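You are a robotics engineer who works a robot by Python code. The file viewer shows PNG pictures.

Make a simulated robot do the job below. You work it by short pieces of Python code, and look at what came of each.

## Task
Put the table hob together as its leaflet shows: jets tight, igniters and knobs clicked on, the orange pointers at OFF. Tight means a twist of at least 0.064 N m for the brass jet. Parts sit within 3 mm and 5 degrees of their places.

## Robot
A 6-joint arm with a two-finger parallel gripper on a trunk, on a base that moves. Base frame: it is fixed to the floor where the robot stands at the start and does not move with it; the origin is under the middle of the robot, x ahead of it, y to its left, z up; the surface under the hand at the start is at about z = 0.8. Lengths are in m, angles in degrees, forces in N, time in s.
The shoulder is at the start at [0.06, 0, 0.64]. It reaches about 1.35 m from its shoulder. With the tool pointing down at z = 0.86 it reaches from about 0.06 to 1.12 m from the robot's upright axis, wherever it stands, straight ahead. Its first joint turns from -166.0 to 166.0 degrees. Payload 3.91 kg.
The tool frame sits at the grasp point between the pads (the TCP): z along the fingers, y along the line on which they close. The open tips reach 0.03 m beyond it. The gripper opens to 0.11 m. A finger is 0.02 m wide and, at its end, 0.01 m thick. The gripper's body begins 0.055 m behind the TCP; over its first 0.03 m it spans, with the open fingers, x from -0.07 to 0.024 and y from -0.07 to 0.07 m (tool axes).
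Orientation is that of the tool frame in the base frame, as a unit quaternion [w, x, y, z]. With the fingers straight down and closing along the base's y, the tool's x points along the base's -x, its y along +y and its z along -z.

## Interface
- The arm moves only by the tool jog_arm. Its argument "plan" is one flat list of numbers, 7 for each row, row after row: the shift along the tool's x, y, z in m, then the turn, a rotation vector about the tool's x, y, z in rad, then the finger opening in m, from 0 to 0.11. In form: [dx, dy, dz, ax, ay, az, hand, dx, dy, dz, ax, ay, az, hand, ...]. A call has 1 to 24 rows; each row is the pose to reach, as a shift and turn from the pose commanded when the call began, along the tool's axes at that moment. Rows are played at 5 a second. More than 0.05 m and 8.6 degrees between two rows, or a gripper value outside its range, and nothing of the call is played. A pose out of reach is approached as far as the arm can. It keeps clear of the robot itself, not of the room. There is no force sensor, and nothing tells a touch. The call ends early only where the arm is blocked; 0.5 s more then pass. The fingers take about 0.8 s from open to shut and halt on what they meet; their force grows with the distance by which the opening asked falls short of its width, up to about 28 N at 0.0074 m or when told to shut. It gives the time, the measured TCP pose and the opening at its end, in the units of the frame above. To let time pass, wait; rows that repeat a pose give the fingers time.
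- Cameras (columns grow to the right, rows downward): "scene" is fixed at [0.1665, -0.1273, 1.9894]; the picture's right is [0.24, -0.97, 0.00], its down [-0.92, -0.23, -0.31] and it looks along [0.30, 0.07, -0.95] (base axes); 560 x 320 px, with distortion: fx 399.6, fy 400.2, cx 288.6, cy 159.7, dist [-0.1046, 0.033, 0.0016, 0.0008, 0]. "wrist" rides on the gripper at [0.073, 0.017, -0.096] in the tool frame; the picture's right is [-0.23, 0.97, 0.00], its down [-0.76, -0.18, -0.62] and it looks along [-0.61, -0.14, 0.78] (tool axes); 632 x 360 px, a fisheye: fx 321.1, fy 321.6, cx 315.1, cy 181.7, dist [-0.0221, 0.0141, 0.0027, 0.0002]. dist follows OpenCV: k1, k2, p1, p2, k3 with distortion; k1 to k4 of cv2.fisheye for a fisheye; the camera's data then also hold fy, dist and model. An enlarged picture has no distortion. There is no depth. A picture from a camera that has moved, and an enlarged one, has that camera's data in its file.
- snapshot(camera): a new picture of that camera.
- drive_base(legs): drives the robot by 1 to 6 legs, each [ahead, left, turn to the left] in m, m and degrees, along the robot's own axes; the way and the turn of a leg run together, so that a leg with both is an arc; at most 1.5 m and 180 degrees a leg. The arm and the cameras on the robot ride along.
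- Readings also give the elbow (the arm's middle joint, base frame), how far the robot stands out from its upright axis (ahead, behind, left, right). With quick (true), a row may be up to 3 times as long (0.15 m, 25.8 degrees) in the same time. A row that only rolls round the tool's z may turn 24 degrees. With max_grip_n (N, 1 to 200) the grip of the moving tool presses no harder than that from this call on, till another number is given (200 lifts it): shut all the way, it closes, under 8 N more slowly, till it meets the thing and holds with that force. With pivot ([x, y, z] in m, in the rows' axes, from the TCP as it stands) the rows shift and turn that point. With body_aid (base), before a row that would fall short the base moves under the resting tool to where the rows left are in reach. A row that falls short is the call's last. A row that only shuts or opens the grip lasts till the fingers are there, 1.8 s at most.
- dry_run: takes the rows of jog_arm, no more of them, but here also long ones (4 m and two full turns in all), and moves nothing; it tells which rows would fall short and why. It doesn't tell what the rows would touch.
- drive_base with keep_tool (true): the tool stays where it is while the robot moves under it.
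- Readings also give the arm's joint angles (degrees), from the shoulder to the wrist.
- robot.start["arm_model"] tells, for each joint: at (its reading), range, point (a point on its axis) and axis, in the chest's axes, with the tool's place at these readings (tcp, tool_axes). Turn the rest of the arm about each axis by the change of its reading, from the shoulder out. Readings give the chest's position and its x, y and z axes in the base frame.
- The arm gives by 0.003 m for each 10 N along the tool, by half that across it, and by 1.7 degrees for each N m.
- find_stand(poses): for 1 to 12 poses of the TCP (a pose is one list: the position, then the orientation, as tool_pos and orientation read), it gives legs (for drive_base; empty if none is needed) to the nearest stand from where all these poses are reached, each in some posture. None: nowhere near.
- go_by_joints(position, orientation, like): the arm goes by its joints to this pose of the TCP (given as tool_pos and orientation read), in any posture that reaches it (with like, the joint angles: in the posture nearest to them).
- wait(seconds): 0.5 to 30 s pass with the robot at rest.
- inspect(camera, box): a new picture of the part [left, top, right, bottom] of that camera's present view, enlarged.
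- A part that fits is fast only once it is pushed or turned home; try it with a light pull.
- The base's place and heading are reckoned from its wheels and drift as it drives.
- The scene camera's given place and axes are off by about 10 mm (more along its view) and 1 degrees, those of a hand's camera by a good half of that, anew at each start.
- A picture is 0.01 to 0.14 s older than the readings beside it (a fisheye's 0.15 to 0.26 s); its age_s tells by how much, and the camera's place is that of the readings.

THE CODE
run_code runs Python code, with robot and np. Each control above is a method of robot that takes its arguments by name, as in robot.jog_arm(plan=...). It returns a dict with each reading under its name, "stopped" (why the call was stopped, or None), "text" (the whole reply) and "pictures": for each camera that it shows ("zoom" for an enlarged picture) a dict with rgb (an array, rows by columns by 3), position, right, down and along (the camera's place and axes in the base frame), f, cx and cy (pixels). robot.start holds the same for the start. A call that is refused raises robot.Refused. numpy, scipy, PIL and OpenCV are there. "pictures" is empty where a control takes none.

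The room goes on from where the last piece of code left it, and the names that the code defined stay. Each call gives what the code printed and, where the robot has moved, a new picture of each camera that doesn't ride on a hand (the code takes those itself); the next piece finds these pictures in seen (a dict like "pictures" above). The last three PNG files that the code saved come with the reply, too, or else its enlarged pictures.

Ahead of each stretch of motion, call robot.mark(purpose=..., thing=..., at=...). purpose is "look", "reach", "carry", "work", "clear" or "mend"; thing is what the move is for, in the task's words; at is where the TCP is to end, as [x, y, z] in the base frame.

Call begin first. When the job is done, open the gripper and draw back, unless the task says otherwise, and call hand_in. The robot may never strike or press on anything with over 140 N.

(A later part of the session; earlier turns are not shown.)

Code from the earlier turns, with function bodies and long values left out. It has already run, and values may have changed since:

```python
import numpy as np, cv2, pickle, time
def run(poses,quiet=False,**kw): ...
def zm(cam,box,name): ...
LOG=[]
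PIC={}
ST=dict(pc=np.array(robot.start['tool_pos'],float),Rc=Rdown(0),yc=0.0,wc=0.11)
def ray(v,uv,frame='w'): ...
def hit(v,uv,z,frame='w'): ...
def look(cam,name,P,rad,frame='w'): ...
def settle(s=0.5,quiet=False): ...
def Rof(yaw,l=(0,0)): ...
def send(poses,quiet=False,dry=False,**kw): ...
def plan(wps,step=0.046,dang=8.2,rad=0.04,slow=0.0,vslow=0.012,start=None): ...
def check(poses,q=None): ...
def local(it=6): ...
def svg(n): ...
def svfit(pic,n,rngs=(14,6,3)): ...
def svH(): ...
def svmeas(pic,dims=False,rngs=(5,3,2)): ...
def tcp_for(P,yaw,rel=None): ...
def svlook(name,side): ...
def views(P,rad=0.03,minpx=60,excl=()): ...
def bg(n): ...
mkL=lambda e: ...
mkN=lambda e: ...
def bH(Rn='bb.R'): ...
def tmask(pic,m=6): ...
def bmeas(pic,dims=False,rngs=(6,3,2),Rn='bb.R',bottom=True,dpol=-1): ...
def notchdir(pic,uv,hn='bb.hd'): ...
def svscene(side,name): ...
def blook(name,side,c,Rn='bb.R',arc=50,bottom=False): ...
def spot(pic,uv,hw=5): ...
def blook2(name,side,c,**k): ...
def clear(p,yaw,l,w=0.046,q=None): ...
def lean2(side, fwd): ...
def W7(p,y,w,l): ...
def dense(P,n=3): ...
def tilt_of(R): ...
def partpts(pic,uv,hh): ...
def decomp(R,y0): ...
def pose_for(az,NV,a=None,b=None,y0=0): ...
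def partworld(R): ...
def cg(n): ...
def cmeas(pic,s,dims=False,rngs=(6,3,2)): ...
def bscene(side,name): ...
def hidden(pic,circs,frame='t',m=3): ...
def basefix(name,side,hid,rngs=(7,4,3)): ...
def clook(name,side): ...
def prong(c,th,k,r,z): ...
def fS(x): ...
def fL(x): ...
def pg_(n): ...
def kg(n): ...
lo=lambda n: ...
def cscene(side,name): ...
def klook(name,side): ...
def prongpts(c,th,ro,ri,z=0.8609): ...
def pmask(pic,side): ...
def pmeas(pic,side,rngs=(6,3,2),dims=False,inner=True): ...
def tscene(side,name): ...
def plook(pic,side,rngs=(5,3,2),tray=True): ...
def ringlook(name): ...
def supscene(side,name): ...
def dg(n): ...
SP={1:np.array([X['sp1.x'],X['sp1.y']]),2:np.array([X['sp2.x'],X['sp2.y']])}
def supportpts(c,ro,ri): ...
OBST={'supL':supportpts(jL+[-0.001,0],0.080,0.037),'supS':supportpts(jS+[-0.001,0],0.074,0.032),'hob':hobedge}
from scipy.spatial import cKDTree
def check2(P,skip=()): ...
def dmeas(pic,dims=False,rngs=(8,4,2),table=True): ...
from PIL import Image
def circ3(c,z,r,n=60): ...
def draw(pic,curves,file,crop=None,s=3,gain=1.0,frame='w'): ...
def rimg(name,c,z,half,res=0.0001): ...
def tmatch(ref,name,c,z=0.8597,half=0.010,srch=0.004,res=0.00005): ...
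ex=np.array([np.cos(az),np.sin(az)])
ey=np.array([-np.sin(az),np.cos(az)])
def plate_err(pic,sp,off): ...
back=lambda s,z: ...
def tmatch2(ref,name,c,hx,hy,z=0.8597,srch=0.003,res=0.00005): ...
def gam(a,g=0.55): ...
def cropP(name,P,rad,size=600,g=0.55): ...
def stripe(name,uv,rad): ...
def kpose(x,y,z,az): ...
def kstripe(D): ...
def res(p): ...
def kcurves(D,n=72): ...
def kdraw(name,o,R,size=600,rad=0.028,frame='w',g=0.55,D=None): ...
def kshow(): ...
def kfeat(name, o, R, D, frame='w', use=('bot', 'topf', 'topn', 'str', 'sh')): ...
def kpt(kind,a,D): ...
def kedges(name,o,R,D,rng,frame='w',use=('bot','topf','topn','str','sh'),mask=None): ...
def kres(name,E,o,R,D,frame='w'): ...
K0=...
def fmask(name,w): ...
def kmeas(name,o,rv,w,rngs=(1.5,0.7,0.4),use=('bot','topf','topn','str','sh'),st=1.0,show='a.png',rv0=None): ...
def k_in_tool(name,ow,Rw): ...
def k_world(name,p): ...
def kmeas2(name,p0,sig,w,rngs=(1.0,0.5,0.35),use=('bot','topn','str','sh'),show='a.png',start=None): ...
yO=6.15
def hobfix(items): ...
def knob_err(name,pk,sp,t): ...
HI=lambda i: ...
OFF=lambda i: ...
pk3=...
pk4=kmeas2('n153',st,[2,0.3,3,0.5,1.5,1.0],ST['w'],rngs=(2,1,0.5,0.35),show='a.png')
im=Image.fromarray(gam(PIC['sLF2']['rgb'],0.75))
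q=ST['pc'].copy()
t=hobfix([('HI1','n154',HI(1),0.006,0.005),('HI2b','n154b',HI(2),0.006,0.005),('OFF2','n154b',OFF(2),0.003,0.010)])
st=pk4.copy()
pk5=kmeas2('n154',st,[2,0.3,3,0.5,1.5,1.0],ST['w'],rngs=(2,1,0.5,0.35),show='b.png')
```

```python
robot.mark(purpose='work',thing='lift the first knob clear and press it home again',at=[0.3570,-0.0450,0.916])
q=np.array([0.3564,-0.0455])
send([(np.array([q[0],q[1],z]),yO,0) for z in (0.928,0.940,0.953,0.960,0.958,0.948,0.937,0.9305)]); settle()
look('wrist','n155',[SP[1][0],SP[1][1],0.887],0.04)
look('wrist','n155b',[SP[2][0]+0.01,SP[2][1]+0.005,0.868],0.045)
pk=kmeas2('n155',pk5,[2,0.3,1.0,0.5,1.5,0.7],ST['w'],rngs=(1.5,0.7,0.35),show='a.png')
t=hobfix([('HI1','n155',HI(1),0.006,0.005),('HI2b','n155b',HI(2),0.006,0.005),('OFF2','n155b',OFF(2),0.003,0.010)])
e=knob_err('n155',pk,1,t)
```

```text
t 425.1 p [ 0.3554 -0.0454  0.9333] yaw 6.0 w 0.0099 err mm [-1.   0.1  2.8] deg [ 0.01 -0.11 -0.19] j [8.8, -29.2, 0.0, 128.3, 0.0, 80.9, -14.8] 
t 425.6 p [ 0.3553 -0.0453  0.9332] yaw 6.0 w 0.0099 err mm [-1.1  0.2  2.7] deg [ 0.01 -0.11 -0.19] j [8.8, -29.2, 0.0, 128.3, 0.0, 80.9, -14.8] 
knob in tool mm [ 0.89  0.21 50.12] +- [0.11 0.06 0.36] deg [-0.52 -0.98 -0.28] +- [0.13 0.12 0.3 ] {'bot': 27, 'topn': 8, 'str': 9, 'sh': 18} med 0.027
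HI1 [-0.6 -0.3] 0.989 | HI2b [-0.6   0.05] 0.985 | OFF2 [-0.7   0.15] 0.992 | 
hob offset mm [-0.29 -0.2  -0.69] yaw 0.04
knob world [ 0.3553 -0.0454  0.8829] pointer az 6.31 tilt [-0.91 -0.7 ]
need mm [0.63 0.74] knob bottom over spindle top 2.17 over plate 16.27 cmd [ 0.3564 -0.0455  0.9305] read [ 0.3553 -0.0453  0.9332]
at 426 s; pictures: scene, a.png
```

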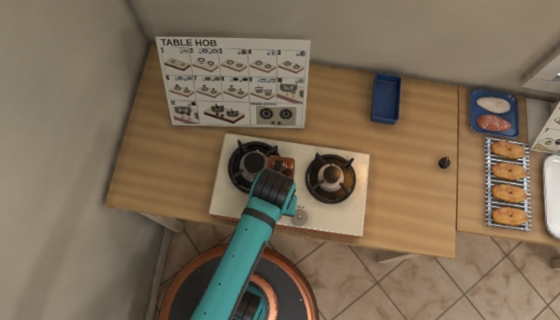

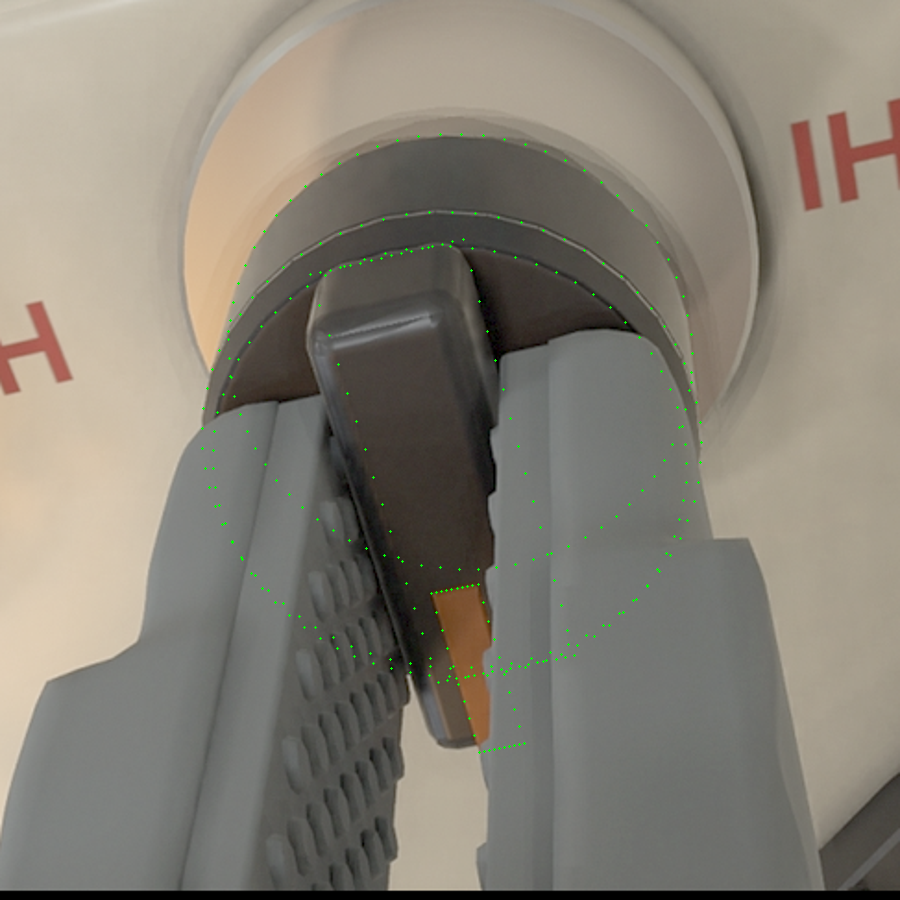

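```python
p0=ST['pc']+np.array([0.0009,0.0008,0])
send([(np.array([p0[0],p0[1],z]),yO,0) for z in (0.9295,0.926,0.921,0.9165,0.9145)]); settle()
look('wrist','n156',[SP[1][0],SP[1][1],0.877],0.04)
look('wrist','n156b',[SP[2][0]+0.01,SP[2][1]+0.005,0.868],0.045)
pk2=kmeas2('n156',pk,[2,0.3,1.0,0.5,1.5,0.5],ST['w'],rngs=(1.5,0.7,0.35),show='a.png')
t=hobfix([('HI1','n156',HI(1),0.006,0.005),('HI2b','n156b',HI(2),0.006,0.005),('OFF2','n156b',OFF(2),0.003,0.010)])
e=knob_err('n156',pk2,1,t)
```

```text
t 427.0 p [ 0.3569 -0.0443  0.9182] yaw 6.0 w 0.0099 err mm [-0.4  0.4  3.7] deg [-0.11 -0.01 -0.19] j [8.3, -28.9, 0.0, 129.7, -0.1, 79.2, -14.3] 
t 427.5 p [ 0.3575 -0.0439  0.917 ] yaw 6.0 w 0.0099 err mm [0.2 0.8 2.5] deg [-0.11 -0.12 -0.19] j [8.4, -29.0, 0.0, 129.8, -0.1, 79.0, -14.4] 
knob in tool mm [ 1.67  0.25 49.95] +- [0.12 0.05 0.39] deg [-0.84  0.69 -0.28] +- [0.14 0.12 0.27] {'bot': 28, 'topn': 9, 'str': 9, 'sh': 19} med 0.029
HI1 [-0.5 -0.2] 0.982 | HI2b [-0.6   0.25] 0.985 | OFF2 [-0.8  0.4] 0.992 | 
hob offset mm [-0.15 -0.09 -0.93] yaw -0.02
knob world [ 0.3558 -0.0443  0.8671] pointer az 6.26 tilt [ 0.63 -0.69]
need mm [ 0.33 -0.22] knob bottom over spindle top -13.38 over plate 0.72 cmd [ 0.3573 -0.0447  0.9145] read [ 0.3575 -0.0439  0.917 ]
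at 428 s; pictures: scene, a.png
```

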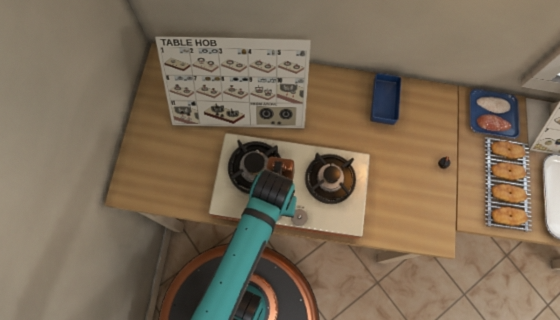

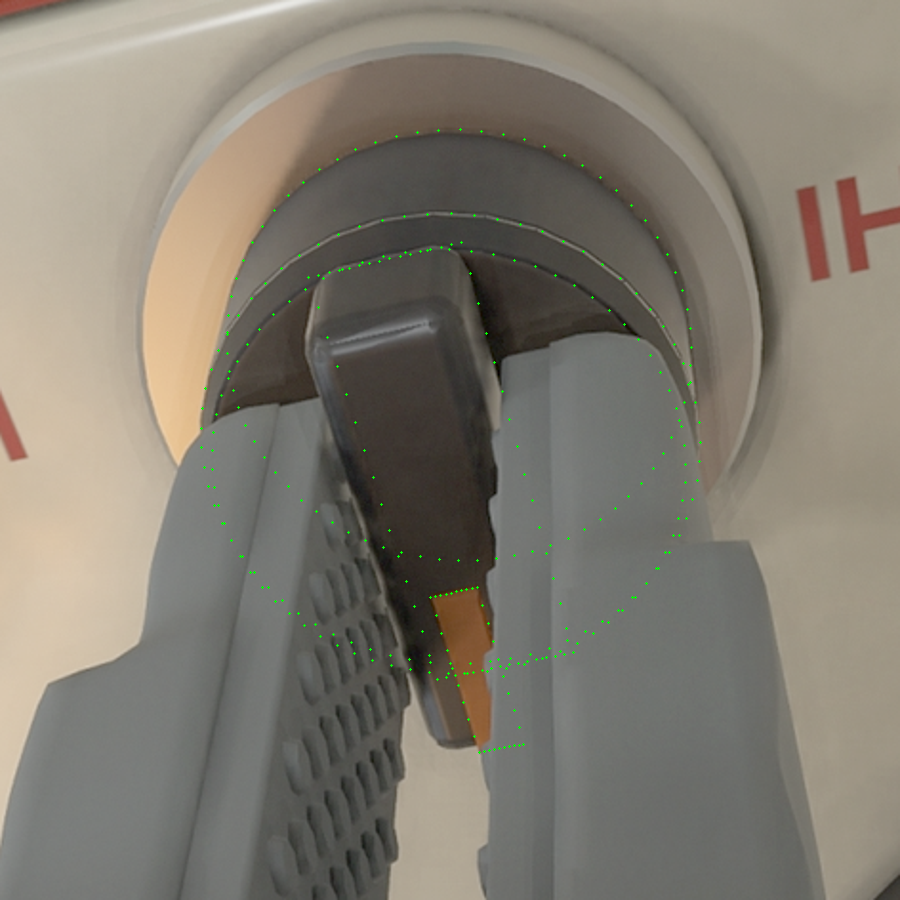

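```python
p0=ST['pc'].copy(); p0[:2]=(0.3570,-0.0448)
send([(np.array([p0[0],p0[1],z]),yO,0) for z in (0.910,0.904,0.899,0.897,0.897,0.904,0.9115)])
robot.mark(purpose='work',thing='light pull on the first knob',at=[0.3570,-0.0450,0.920])
send([(np.array([p0[0],p0[1],z]),yO,0) for z in (0.9130,0.9140,0.9150,0.9160,0.9170,0.9180)]); settle()
look('wrist','n157',[SP[1][0],SP[1][1],0.877],0.04)
look('wrist','n157b',[SP[2][0]+0.01,SP[2][1]+0.005,0.868],0.045)
t=hobfix([('HI1','n157',HI(1),0.006,0.005),('HI2b','n157b',HI(2),0.006,0.005),('OFF2','n157b',OFF(2),0.003,0.010)])
Image.fromarray(np.hstack([gam(PIC['n156']['rgb'],0.7),gam(PIC['n157']['rgb'],0.7)])).save('a.png')
st=pk2.copy(); st[2]=0.0505
pk3=kmeas2('n157',st,[2,0.3,3,0.5,1.5,1.0],ST['w'],rngs=(2,1,0.5,0.35),show='b.png')
e=knob_err('n157',pk3,1,t)
```

```text
t 429.3 p [ 0.3564 -0.0441  0.9166] yaw 5.8 w 0.0102 err mm [-0.6  0.7  5.1] deg [-0.22 -0.24 -0.31] j [8.3, -29.0, 0.0, 130.0, -0.2, 78.7, -14.2] 
t 430.9 p [ 0.3577 -0.0456  0.9188] yaw 6.0 w 0.0102 err mm [ 0.7 -0.8  0.8] deg [ 0.    0.   -0.19] j [8.6, -29.0, 0.0, 129.8, 0.0, 79.2, -14.6] 
t 431.4 p [ 0.3576 -0.0457  0.9193] yaw 6.0 w 0.0101 err mm [ 0.6 -0.9  1.3] deg [ 0.11  0.01 -0.19] j [8.6, -29.0, 0.0, 129.7, 0.1, 79.2, -14.7] 
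HI1 [ 0.75 -0.85] 0.984 | HI2b [ 0.7  -0.85] 0.986 | OFF2 [ 0.7 -0.9] 0.992 | 
hob offset mm [ 0.7  -0.85  0.03] yaw -0.04
knob in tool mm [ 1.62  0.26 50.9 ] +- [0.12 0.05 0.39] deg [-0.69  0.59 -0.3 ] +- [0.14 0.12 0.31] {'bot': 28, 'topn': 9, 'str': 9, 'sh': 19} med 0.026
knob world [ 0.3566 -0.0452  0.868 ] pointer az 6.3 tilt [ 0.6 -0.7]
need mm [ 0.33 -0.16] knob bottom over spindle top -13.39 over plate 0.71 cmd [ 0.357  -0.0448  0.918 ] read [ 0.3576 -0.0457  0.9193]
at 431 s; pictures: scene, a.png, b.png
```

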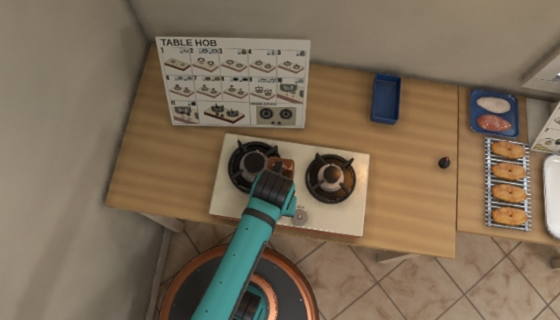

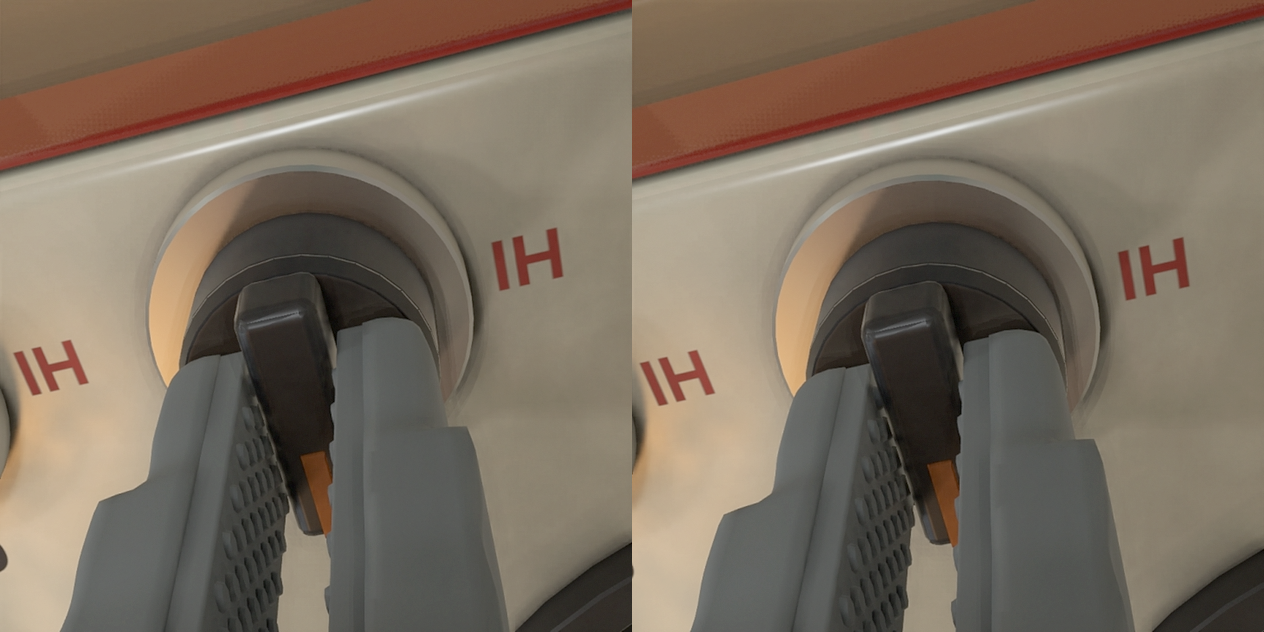

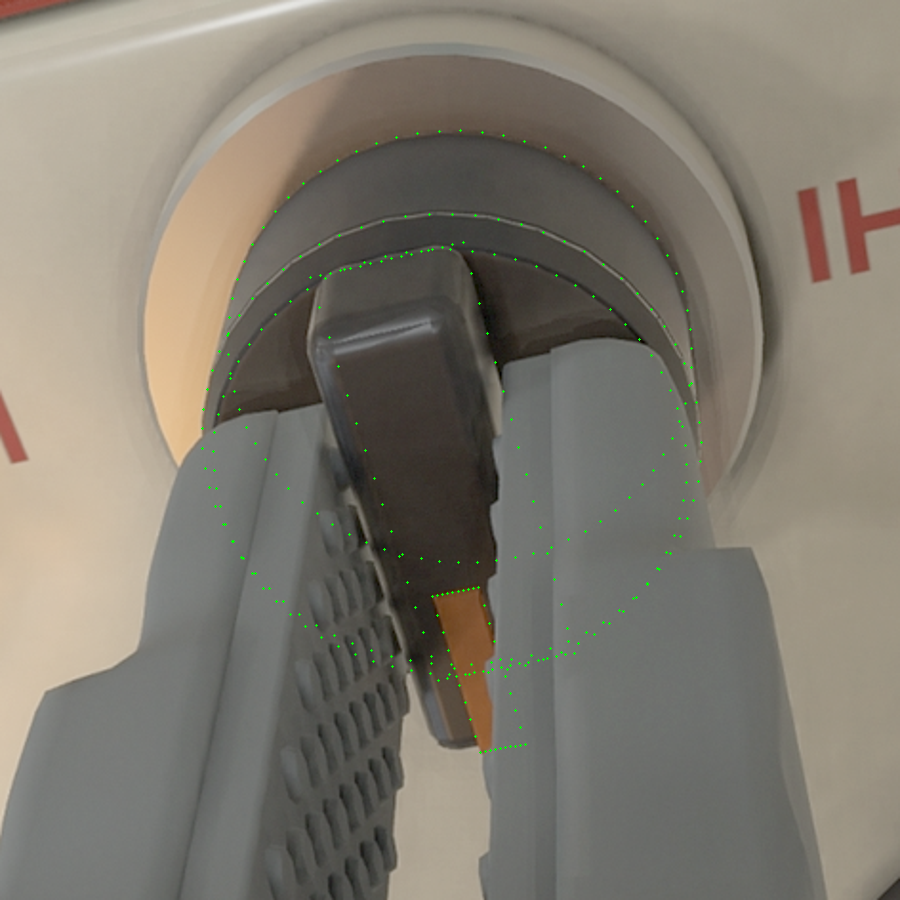

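```python
pc=ST['pc'].copy()
k2=np.array(K0[2][:2]); yK=float(np.degrees(K0[2][2]))
wps=[(pc[0],pc[1],0.955,yO,0.022,0,0),(0.400,-0.275,0.950,1,0.022,0,0),(k2[0]-0.016,k2[1]+0.013,0.897,yK,0.022,0,0),(k2[0]-0.0005,k2[1]+0.001,0.860,yK,0.022,0,0)]
P=plan(wps,rad=0.03,slow=0.01,start=(pc[0],pc[1],pc[2],yO,0.022,0,0))
for p in P: print(np.round(p[0],4),round(p[1],1),round(p[2],3),np.round(p[3],2))
check2(P); check(P)
```

```text
[ 0.3573 -0.0464  0.937 ] 6.1 0.022 [0. 0.]
[ 0.3634 -0.0792  0.9543] 5.4 0.022 [0. 0.]
[ 0.3716 -0.1228  0.9533] 4.4 0.022 [0. 0.]
[ 0.3797 -0.1663  0.9524] 3.4 0.022 [0. 0.]
[ 0.3878 -0.2099  0.9514] 2.5 0.022 [0. 0.]
[ 0.3963 -0.2534  0.9504] 1.5 0.022 [0. 0.]
[ 0.4174 -0.2916  0.9461] 0.4 0.022 [0. 0.]
[ 0.4488 -0.3221  0.9391] -0.7 0.022 [0. 0.]
[ 0.4803 -0.3524  0.9321] -1.7 0.022 [0. 0.]
[ 0.5118 -0.3828  0.9251] -2.8 0.022 [0. 0.]
[ 0.5433 -0.4132  0.918 ] -3.9 0.022 [0. 0.]
[ 0.5747 -0.4435  0.911 ] -5.0 0.022 [0. 0.]
[ 0.6062 -0.4739  0.904 ] -6.0 0.022 [0. 0.]
[ 0.6361 -0.5021  0.8903] -6.9 0.022 [0. 0.]
[ 0.6488 -0.5128  0.8698] -7.1 0.022 [0. 0.]
[ 0.653 -0.516  0.86 ] -7.1 0.022 [0. 0.]
{'supL': (0.0567, 'fing', 0.3), 'supS': (0.0364, 'fing', 5.7), 'hob': (0.0521, 'fing', 0.0)}
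16 rows {'wall': (0.3927, 'fore', 1), 'back': (0.1808, 'copper', 15), 'leaf': (0.2342, 'copper', 0)} j7 -40..-15 end [ 41.   20.3  86.7  -0.   73.  -33.9]
at 431 s; pictures: none, as the robot has not moved
```

```python
robot.mark(purpose='clear',thing='first knob',at=[float(pc[0]),float(pc[1]),0.94])
send([(pc,yO,0.022)]+P[:1],max_grip_n=8)
robot.mark(purpose='reach',thing='second knob',at=[float(k2[0]),float(k2[1]),0.850])
run(P[1:]); settle()
look('wrist','n158',[k2[0],k2[1],0.818],0.035)
o0,rv0=k_in_tool('n158',*kpose(K0[2][0],K0[2][1],0.8,K0[2][2]))
pk=kmeas('n158',o0,rv0,ST['w'],st=0.2); k_world('n158',pk)
zm('scene',[252,194,316,230],'sSPd'); im=Image.fromarray(PIC['sSPd']['rgb']); im.resize((im.width*2,im.height*2),Image.BICUBIC).save('b.png')
```

```text
t 432.6 p [ 0.358  -0.0468  0.9392] yaw 6.0 w 0.0216 err mm [ 0.7 -0.4  2.2] deg [ 0.11  0.01 -0.16] j [8.8, -29.1, 0.0, 127.6, 0.1, 81.4, -14.9] 
t 436.8 p [ 0.6526 -0.5151  0.8653] yaw -6.9 w 0.0216 err mm [-0.4  0.9  5.3] deg [-0.11  0.12  0.21] j [41.0, 19.6, 0.0, 86.7, 0.0, 73.5, -34.1] 
t 437.3 p [ 0.6526 -0.5151  0.8653] yaw -6.9 w 0.0216 err mm [-0.4  0.9  5.3] deg [-0.11  0.12  0.21] j [41.0, 19.6, 0.0, 86.7, 0.0, 73.6, -34.1] 
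knob in tool mm [-0.85 -1.86 64.74] +- [0.04 0.03 0.13] deg [-0.09  0.12  0.16] +- [0.08 0.08 0.21] {'bot': 29, 'topf': 3, 'topn': 13, 'str': 24, 'sh': 20} med 0.03
knob world [ 0.6534 -0.517   0.8002] pointer az -7.1 tilt [ 0.13 -0.1 ]
at 437 s; pictures: scene, a.png, b.png
```

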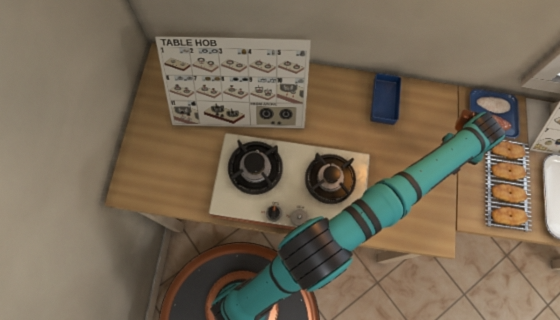

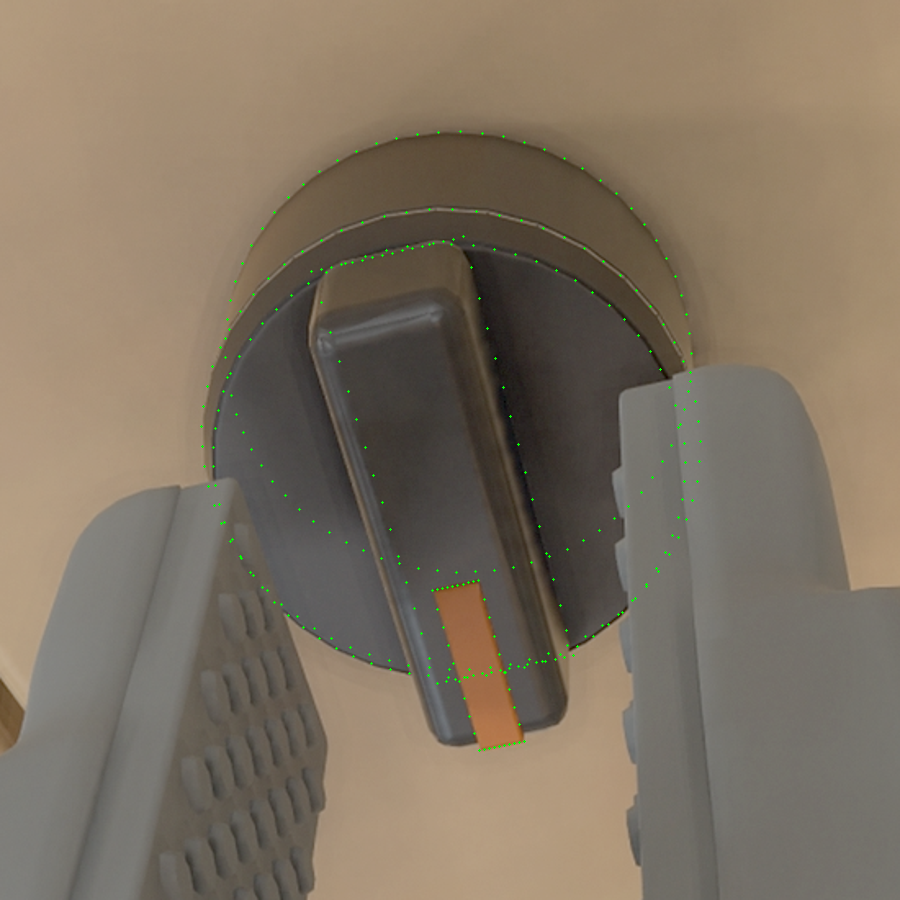

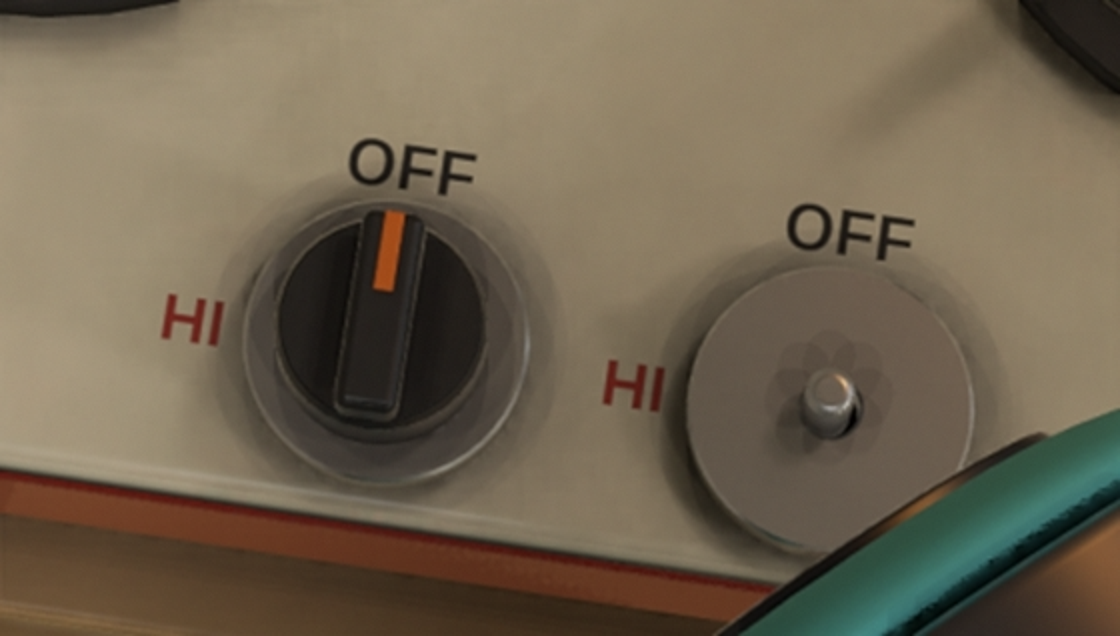

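```python
R=Rof(yK); d=R@np.array([pk[0],pk[1],0]); p0=ST['pc']+d
send([(p0+np.array([0,0,-0.008]),yK,0.022),(p0+np.array([0,0,-0.0135]),yK,0.022)]); settle()
look('wrist','n159',[k2[0],k2[1],0.818],0.03)
o0,rv0=k_in_tool('n159',*kpose(K0[2][0],K0[2][1],0.8,K0[2][2]))
pk=kmeas('n159',o0,rv0,ST['w'],st=0.2); k_world('n159',pk)
```

```text
t 438.2 p [ 0.6527 -0.5184  0.8494] yaw -6.9 w 0.0216 err mm [-0.9 -0.4  2.9] deg [0.01 0.23 0.21] j [41.1, 20.1, 0.0, 87.5, 0.0, 72.3, -34.2] 
t 438.7 p [ 0.6528 -0.5184  0.8493] yaw -6.9 w 0.0216 err mm [-0.8 -0.4  2.8] deg [0.01 0.23 0.21] j [41.1, 20.1, 0.0, 87.5, 0.0, 72.3, -34.2] 
knob in tool mm [ 0.3   0.71 50.14] +- [0.04 0.03 0.12] deg [-0.07  0.15  0.24] +- [0.1  0.08 0.24] {'bot': 26, 'topf': 1, 'topn': 7, 'str': 24, 'sh': 17} med 0.03
knob world [ 0.6534 -0.5171  0.7993] pointer az -7.11 tilt [ 0.17 -0.18]
at 439 s; pictures: scene, a.png
```

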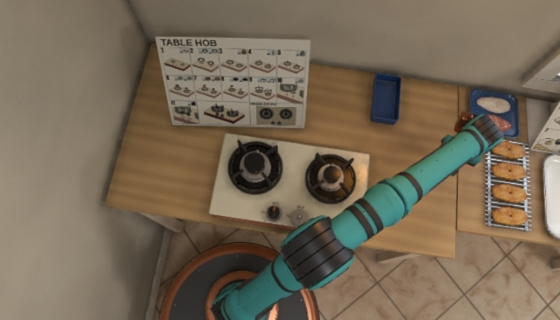

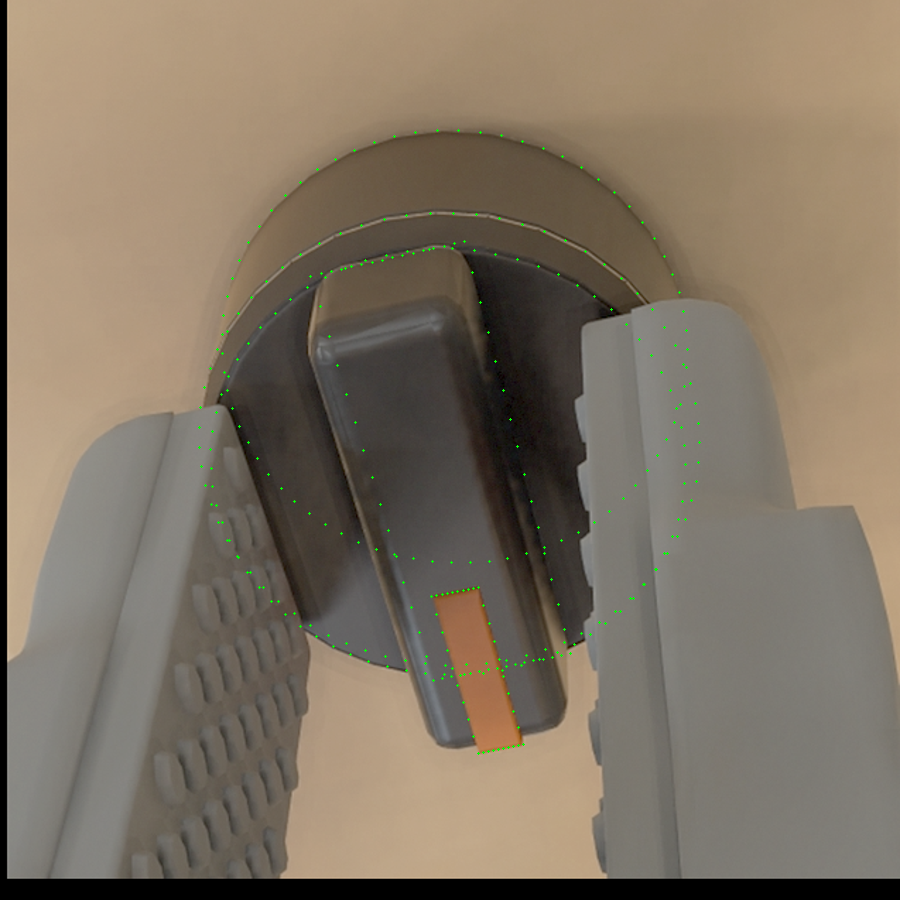

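```python
send([(ST['pc'],yK,0)],max_grip_n=10)
look('wrist','n160',[k2[0],k2[1],0.818],0.03)
pk=kmeas2('n160',np.array([pk[0],0,pk[2],0,0,0]),[1,0.3,0.4,0.3,0.5,0.5],ST['w']); k_world('n160',pk)
REL=pk[:3].copy()
pt=tcp_for([SP[2][0],SP[2][1],0.8814+0.0035],yO,REL); print(pt)
hov=pt+np.array([0.0005,0.0,-0.0040]); pc=ST['pc'].copy()
wps=[(pc[0]-0.008,pc[1]+0.007,0.897,yK,0),(0.395,-0.275,0.953,1,0),(hov[0]+0.002,hov[1]-0.012,0.950,yO,0),(hov[0],hov[1],hov[2],yO,0)]
P=plan(wps,rad=0.04,slow=0.01)
for p in P: print(np.round(p[0],4),round(p[1],1),round(p[2],3),np.round(p[3],2))
check2(P); check(P)
D=dense(P,4); print('knob to small support',min(cKDTree(OBST['supS']).query(s[0]-np.array([0,0,0.047]))[0] for s in D)-0.017)
```

```text
t 439.9 p [ 0.653  -0.5185  0.8492] yaw -6.9 w 0.0088 err mm [-0.6 -0.5  2.7] deg [0.14 0.34 0.21] j [41.1, 20.2, 0.0, 87.4, 0.0, 72.5, -34.2] 
knob in tool mm [-0.39  0.06 50.18] +- [0.06 0.03 0.2 ] deg [ 0.02  0.1  -0.04] +- [0.1  0.1  0.26] {'bot': 29, 'topn': 7, 'str': 9, 'sh': 17} med 0.015
knob world [ 0.6534 -0.5191  0.7995] pointer az -6.89 tilt [ 0.39 -0.1 ]
[ 0.36364048 -0.11639243  0.93508141]
[ 0.6502 -0.515   0.8659] -7.1 0.0 [0. 0.]
[ 0.6306 -0.4968  0.8976] -6.6 0.0 [0. 0.]
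[ 0.5984 -0.4666  0.9075] -5.6 0.0 [0. 0.]
[ 0.5658 -0.4359  0.9148] -4.5 0.0 [0. 0.]
[ 0.5332 -0.4052  0.9221] -3.5 0.0 [0. 0.]
[ 0.5006 -0.3744  0.9294] -2.4 0.0 [0. 0.]
[ 0.468  -0.3437  0.9367] -1.4 0.0 [0. 0.]
[ 0.4353 -0.313   0.944 ] -0.3 0.0 [0. 0.]
[ 0.4051 -0.2799  0.9504] 0.8 0.0 [0. 0.]
[ 0.3878 -0.2383  0.9522] 2.3 0.0 [0. 0.]
[ 0.379  -0.1938  0.9513] 3.9 0.0 [0. 0.]
[ 0.3703 -0.1495  0.9493] 5.4 0.0 [0. 0.]
[ 0.3654 -0.1238  0.9397] 6.1 0.0 [0. 0.]
[ 0.3641 -0.1164  0.9311] 6.2 0.0 [0. 0.]
{'supL': (0.0844, 'copper', 13.0), 'supS': (0.0459, 'fing', 8.3), 'hob': (0.0463, 'fing', 13.0)}
14 rows {'wall': (0.3961, 'fore', 13), 'back': (0.1835, 'copper', 0), 'leaf': (0.2394, 'copper', 13)} j7 -40..-27 end [ 20.9 -26.2 127.   -0.   79.2 -27. ]
knob to small support 0.04099929294600561
at 440 s; pictures: scene, a.png
```

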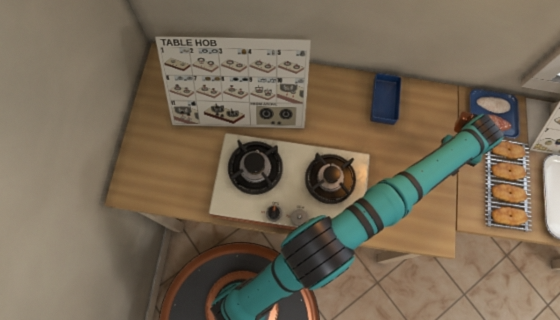

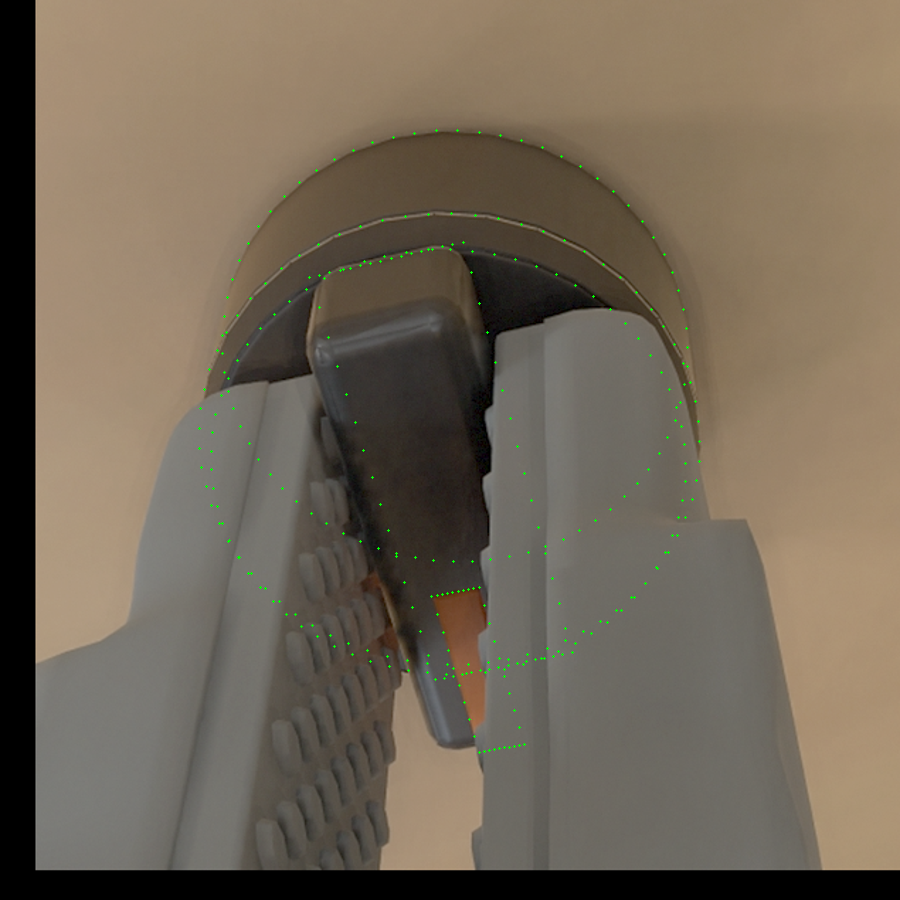

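```python
wps[-1]=(hov[0],hov[1],hov[2]+0.001,yO,0); P=plan(wps,rad=0.04,slow=0.01)
robot.mark(purpose='carry',thing='second knob to the right spindle',at=[float(pt[0]),float(pt[1]),0.918])
run(P); settle()
def meas2(n,zc,pk,sig=[2,0.3,0.5,0.4,1.0,0.5],rngs=(1.5,0.7,0.35)):
    look('wrist',n,[SP[2][0],SP[2][1],zc],0.04)
    look('wrist',n+'b',[SP[1][0]+0.01,SP[1][1]+0.005,0.868],0.045)
    p=kmeas2(n,pk,sig,ST['w'],rngs=rngs,show='a.png')
    t=hobfix([('HI2',n,HI(2),0.006,0.005),('HI1',n+'b',HI(1)+0.003*ey,0.006,0.003),('OFF1',n+'b',OFF(1)+0.001*ex,0.002,0.010)])
    knob_err(n,p,2,t); return p,t
pk,t=meas2('n161',0.887,pk)
Image.fromarray(np.hstack([gam(PIC['n161']['rgb'],0.7),gam(PIC['n161b']['rgb'],0.7)])).save('b.png')
```

```text
t 444.1 p [ 0.3654 -0.1143  0.9341] yaw 5.7 w 0.0088 err mm [1.3 2.1 2. ] deg [ 0.11  0.12 -0.42] j [20.5, -26.2, 0.0, 126.5, -0.1, 79.7, -26.4] 
t 444.6 p [ 0.3655 -0.1145  0.9341] yaw 5.7 w 0.0088 err mm [1.4 1.9 2. ] deg [-0.01  0.11 -0.42] j [20.5, -26.2, 0.0, 126.5, -0.1, 79.7, -26.5] 
knob in tool mm [-4.300e-01  4.000e-02  5.039e+01] +- [0.07 0.04 0.23] deg [-0.14  0.09  0.03] +- [0.12 0.1  0.27] {'bot': 26, 'topn': 7, 'str': 9, 'sh': 16} med 0.021
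HI2 [-0.25  0.65] 0.978 | HI1 [-0.15  0.85] 0.987 | OFF1 [-0.1   0.65] 0.763 | 
hob offset mm [-0.38  0.63  0.38] yaw -0.08
knob world [ 0.3671 -0.1142  0.8842] pointer az 5.88 tilt [ 0.14 -0.2 ]
need mm [-3.48 -1.49] knob bottom over spindle top 2.4 over plate 16.5 cmd [ 0.3641 -0.1164  0.9321] read [ 0.3655 -0.1145  0.9341]
at 445 s; pictures: scene, a.png, b.png
```

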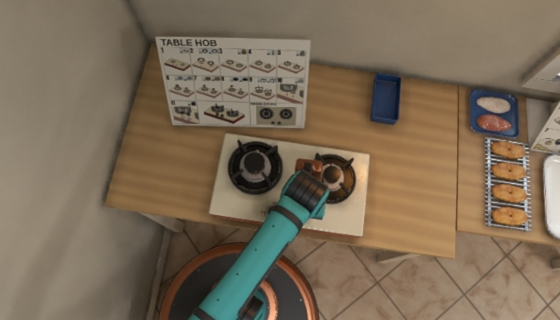

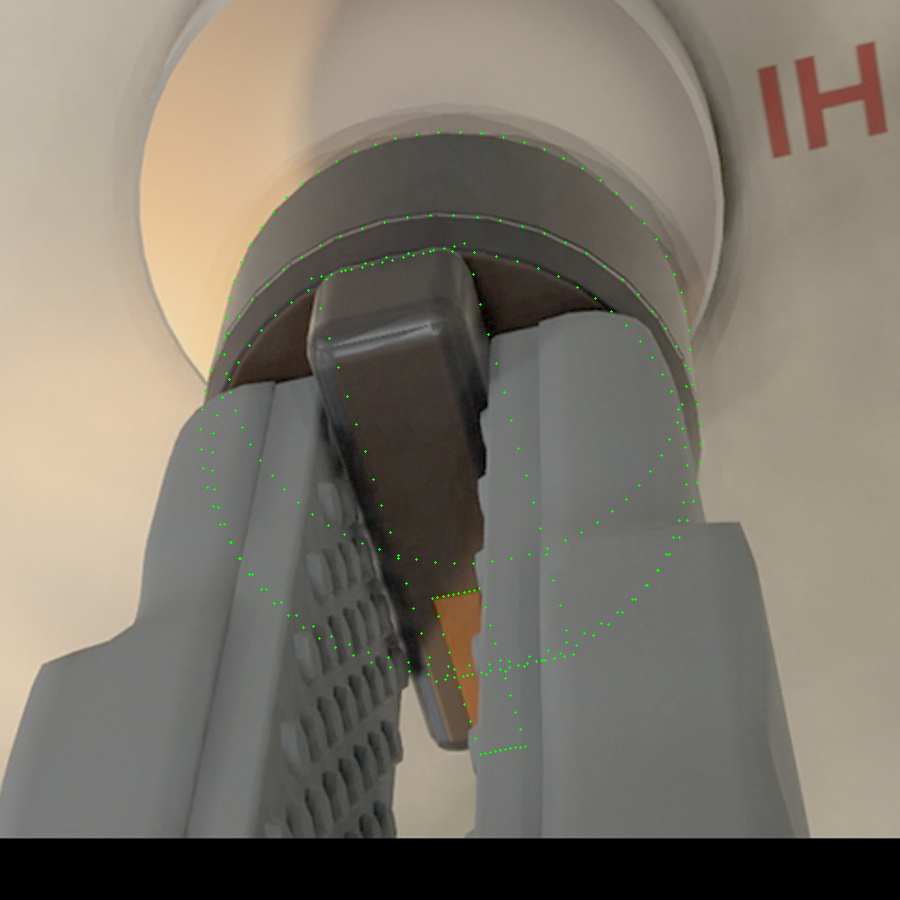

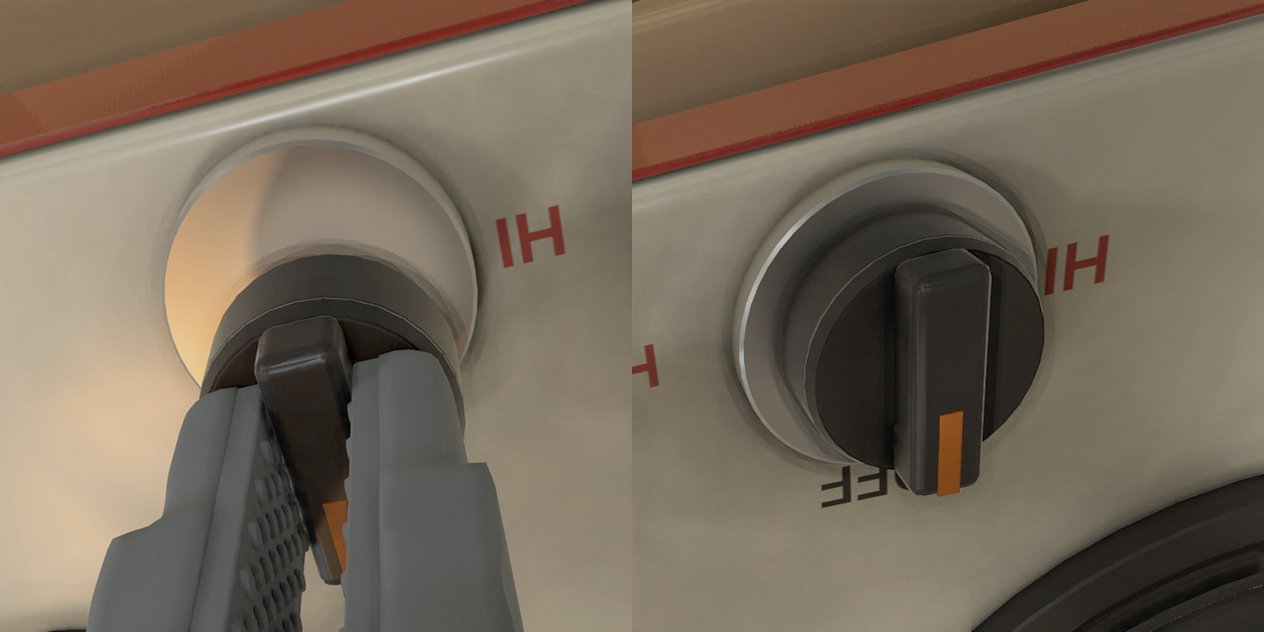

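```python
pc=ST['pc']+np.array([-0.0036,-0.0015,-0.0006])
send([(pc,yO+0.2,0)]); settle()
OFF=lambda i:np.array(SP[i])+0.033*ex-(0.004*ey if i==1 else 0)
def meas2(n,zc,pk,sig=[2,0.3,0.5,0.4,1.0,0.5],rngs=(1.5,0.7,0.35)):
    look('wrist',n,[SP[2][0],SP[2][1],zc],0.04)
    look('wrist',n+'b',[SP[1][0]+0.01,SP[1][1]+0.005,0.868],0.045)
    p=kmeas2(n,pk,sig,ST['w'],rngs=rngs,show='a.png')
    t=hobfix([('HI2',n,HI(2),0.006,0.005),('HI1',n+'b',HI(1)+0.003*ey,0.006,0.003),('OFF1',n+'b',OFF(1)+0.001*ex,0.002,0.005)])
    knob_err(n,p,2,t); return p,t
pk,t=meas2('n162',0.887,pk)
```

```text
t 445.2 p [ 0.3611 -0.1154  0.934 ] yaw 6.4 w 0.0088 err mm [0.6 2.5 2.5] deg [-0.01  0.11  0.07] j [21.1, -26.6, 0.0, 126.7, -0.1, 79.9, -27.5] 
t 445.7 p [ 0.3609 -0.1155  0.9341] yaw 6.3 w 0.0088 err mm [0.4 2.4 2.6] deg [-0.01  0.11 -0.04] j [21.1, -26.6, 0.0, 126.7, -0.1, 80.0, -27.5] 
knob in tool mm [-4.800e-01  3.000e-02  5.046e+01] +- [0.07 0.04 0.22] deg [-0.05  0.13  0.13] +- [0.11 0.1  0.27] {'bot': 27, 'topn': 7, 'str': 9, 'sh': 17} med 0.017
HI2 [-0.65  0.3 ] 0.986 | HI1 [-0.65 -0.15] 0.987 | OFF1 [-0.8   0.05] 0.991 | 
hob offset mm [-0.3   0.34 -0.89] yaw 0.02
knob world [ 0.3618 -0.1159  0.8833] pointer az 6.34 tilt [0.27 0.05]
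need mm [ 1.99 -0.  ] knob bottom over spindle top 2.8 over plate 16.9 cmd [ 0.3605 -0.1179  0.9315] read [ 0.3609 -0.1155  0.9341]
at 446 s; pictures: scene, a.png
```

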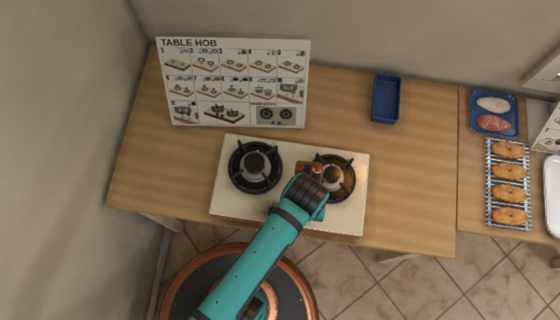

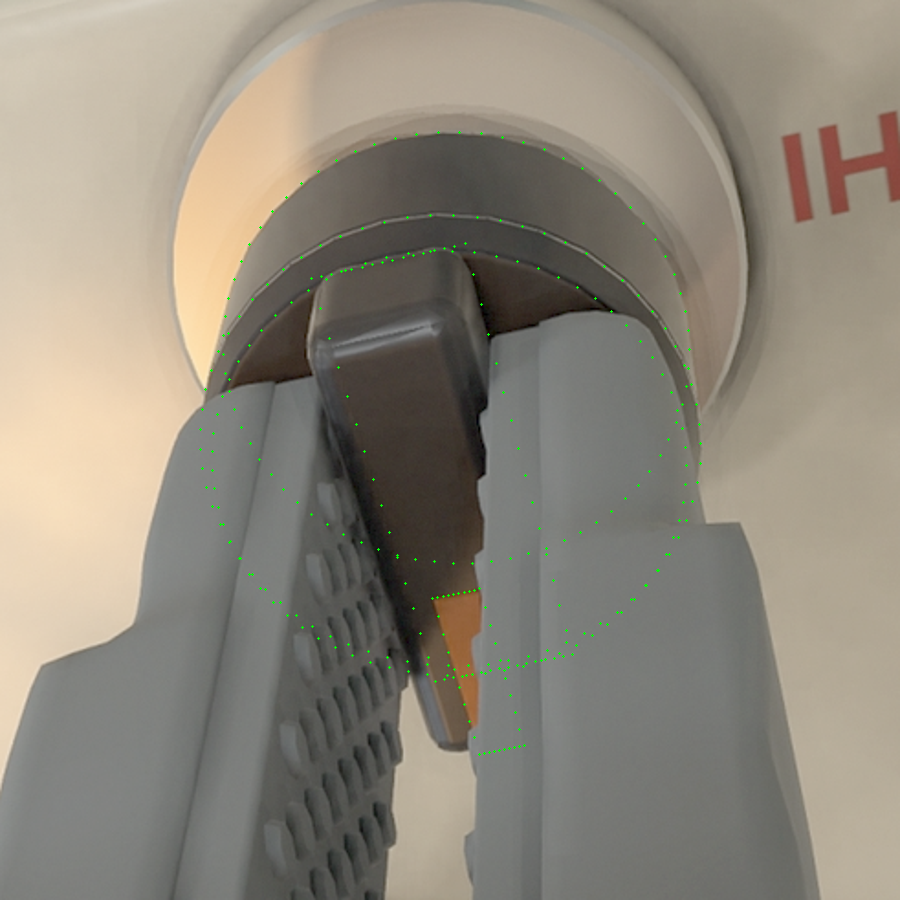

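```python
pc=ST['pc']+np.array([0.0013,0.0002,-0.0013])
send([(pc,yO,0)]); settle()
pk,t=meas2('n163',0.886,pk)
```

```text
t 446.2 p [ 0.3628 -0.1166  0.9339] yaw 6.3 w 0.0088 err mm [1.  1.1 3.7] deg [-0.12  0.11  0.16] j [21.1, -26.6, 0.0, 126.8, -0.1, 79.9, -27.5] 
t 446.7 p [ 0.3623 -0.1158  0.9321] yaw 6.3 w 0.0088 err mm [0.5 1.9 1.9] deg [-0.12  0.11  0.16] j [21.0, -26.5, 0.0, 126.8, -0.1, 79.8, -27.4] 
knob in tool mm [-0.43  0.07 50.42] +- [0.07 0.05 0.23] deg [-0.15  0.12  0.17] +- [0.12 0.1  0.27] {'bot': 27, 'topn': 8, 'str': 9, 'sh': 16} med 0.018
HI2 [0.3 0.5] 0.988 | HI1 [0.35 0.35] 0.987 | OFF1 [0.35 0.45] 0.992 | 
hob offset mm [ 0.42  0.51 -0.23] yaw -0.01
knob world [ 0.3636 -0.1156  0.8824] pointer az 6.29 tilt [ 0.18 -0.11]
need mm [ 0.88 -0.16] knob bottom over spindle top 1.23 over plate 15.33 cmd [ 0.3618 -0.1177  0.9302] read [ 0.3623 -0.1158  0.9321]
at 447 s; pictures: scene, a.png
```

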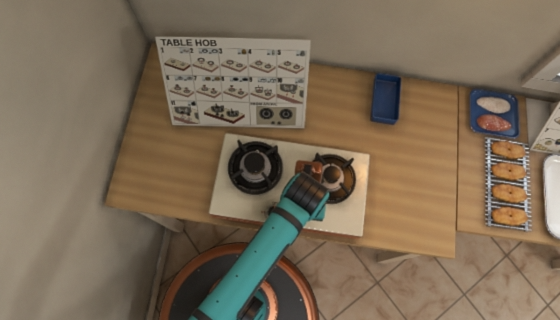

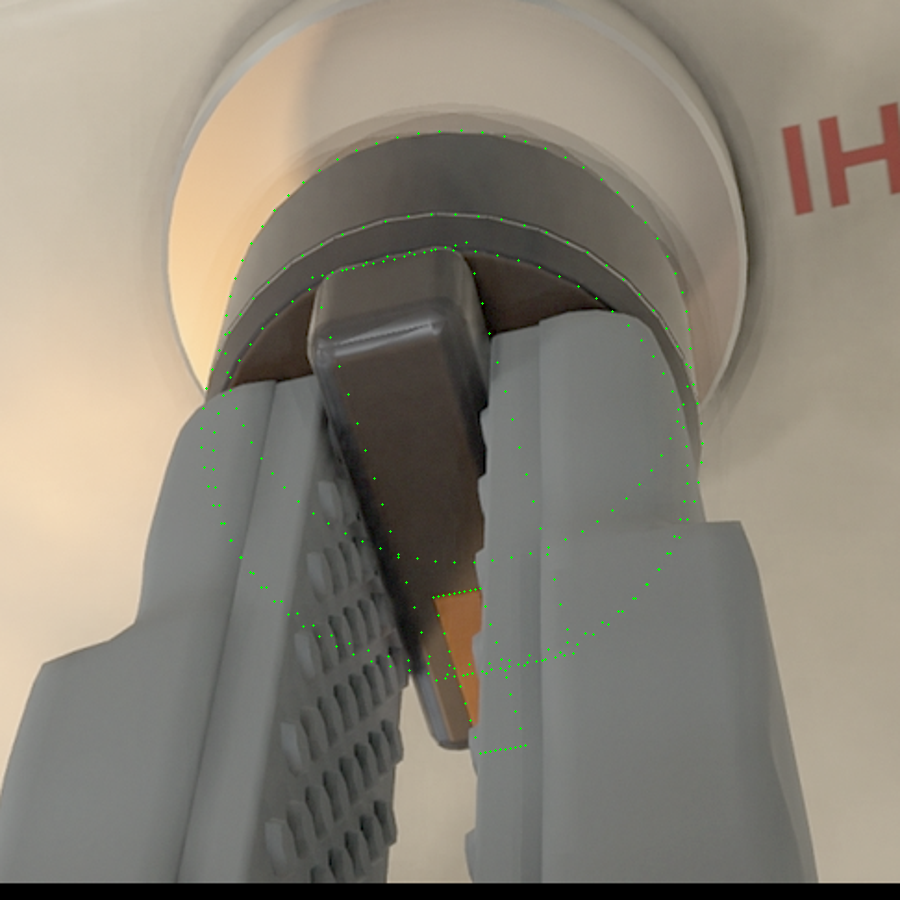

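```python
p0=ST['pc']+np.array([0.0004,0.0003,0])
send([(np.array([p0[0],p0[1],z]),yO,0) for z in (0.9285,0.925,0.921,0.917,0.9148)],max_grip_n=1.5); settle()
pk2,t=meas2('n164',0.877,pk,sig=[2,0.3,1.0,0.5,1.5,0.5])
```

```text
t 448.2 p [ 0.362  -0.1182  0.9186] yaw 6.3 w 0.0088 err mm [-0.2 -0.8  3.8] deg [-0.11 -0.01  0.16] j [21.0, -26.3, 0.0, 128.2, -0.1, 78.1, -27.4] 
t 448.7 p [ 0.362  -0.1183  0.9186] yaw 6.3 w 0.0088 err mm [-0.2 -0.9  3.8] deg [0.   0.   0.16] j [21.0, -26.3, 0.0, 128.2, -0.1, 78.1, -27.5] 
knob in tool mm [-0.25  0.25 50.2 ] +- [0.11 0.06 0.36] deg [-0.53  0.39  0.02] +- [0.14 0.12 0.28] {'bot': 28, 'topn': 8, 'str': 9, 'sh': 16} med 0.039
HI2 [-0.05 -0.95] 0.989 | HI1 [ 0.05 -0.7 ] 0.987 | OFF1 [ 0.15 -0.85] 0.993 | 
hob offset mm [-0.23 -1.    0.5 ] yaw -0.08
knob world [ 0.3634 -0.1171  0.8686] pointer az 6.39 tilt [ 0.51 -0.52]
need mm [ 0.32 -0.15] knob bottom over spindle top -13.34 over plate 0.76 cmd [ 0.3622 -0.1174  0.9148] read [ 0.362  -0.1183  0.9186]
at 449 s; pictures: scene, a.png
```

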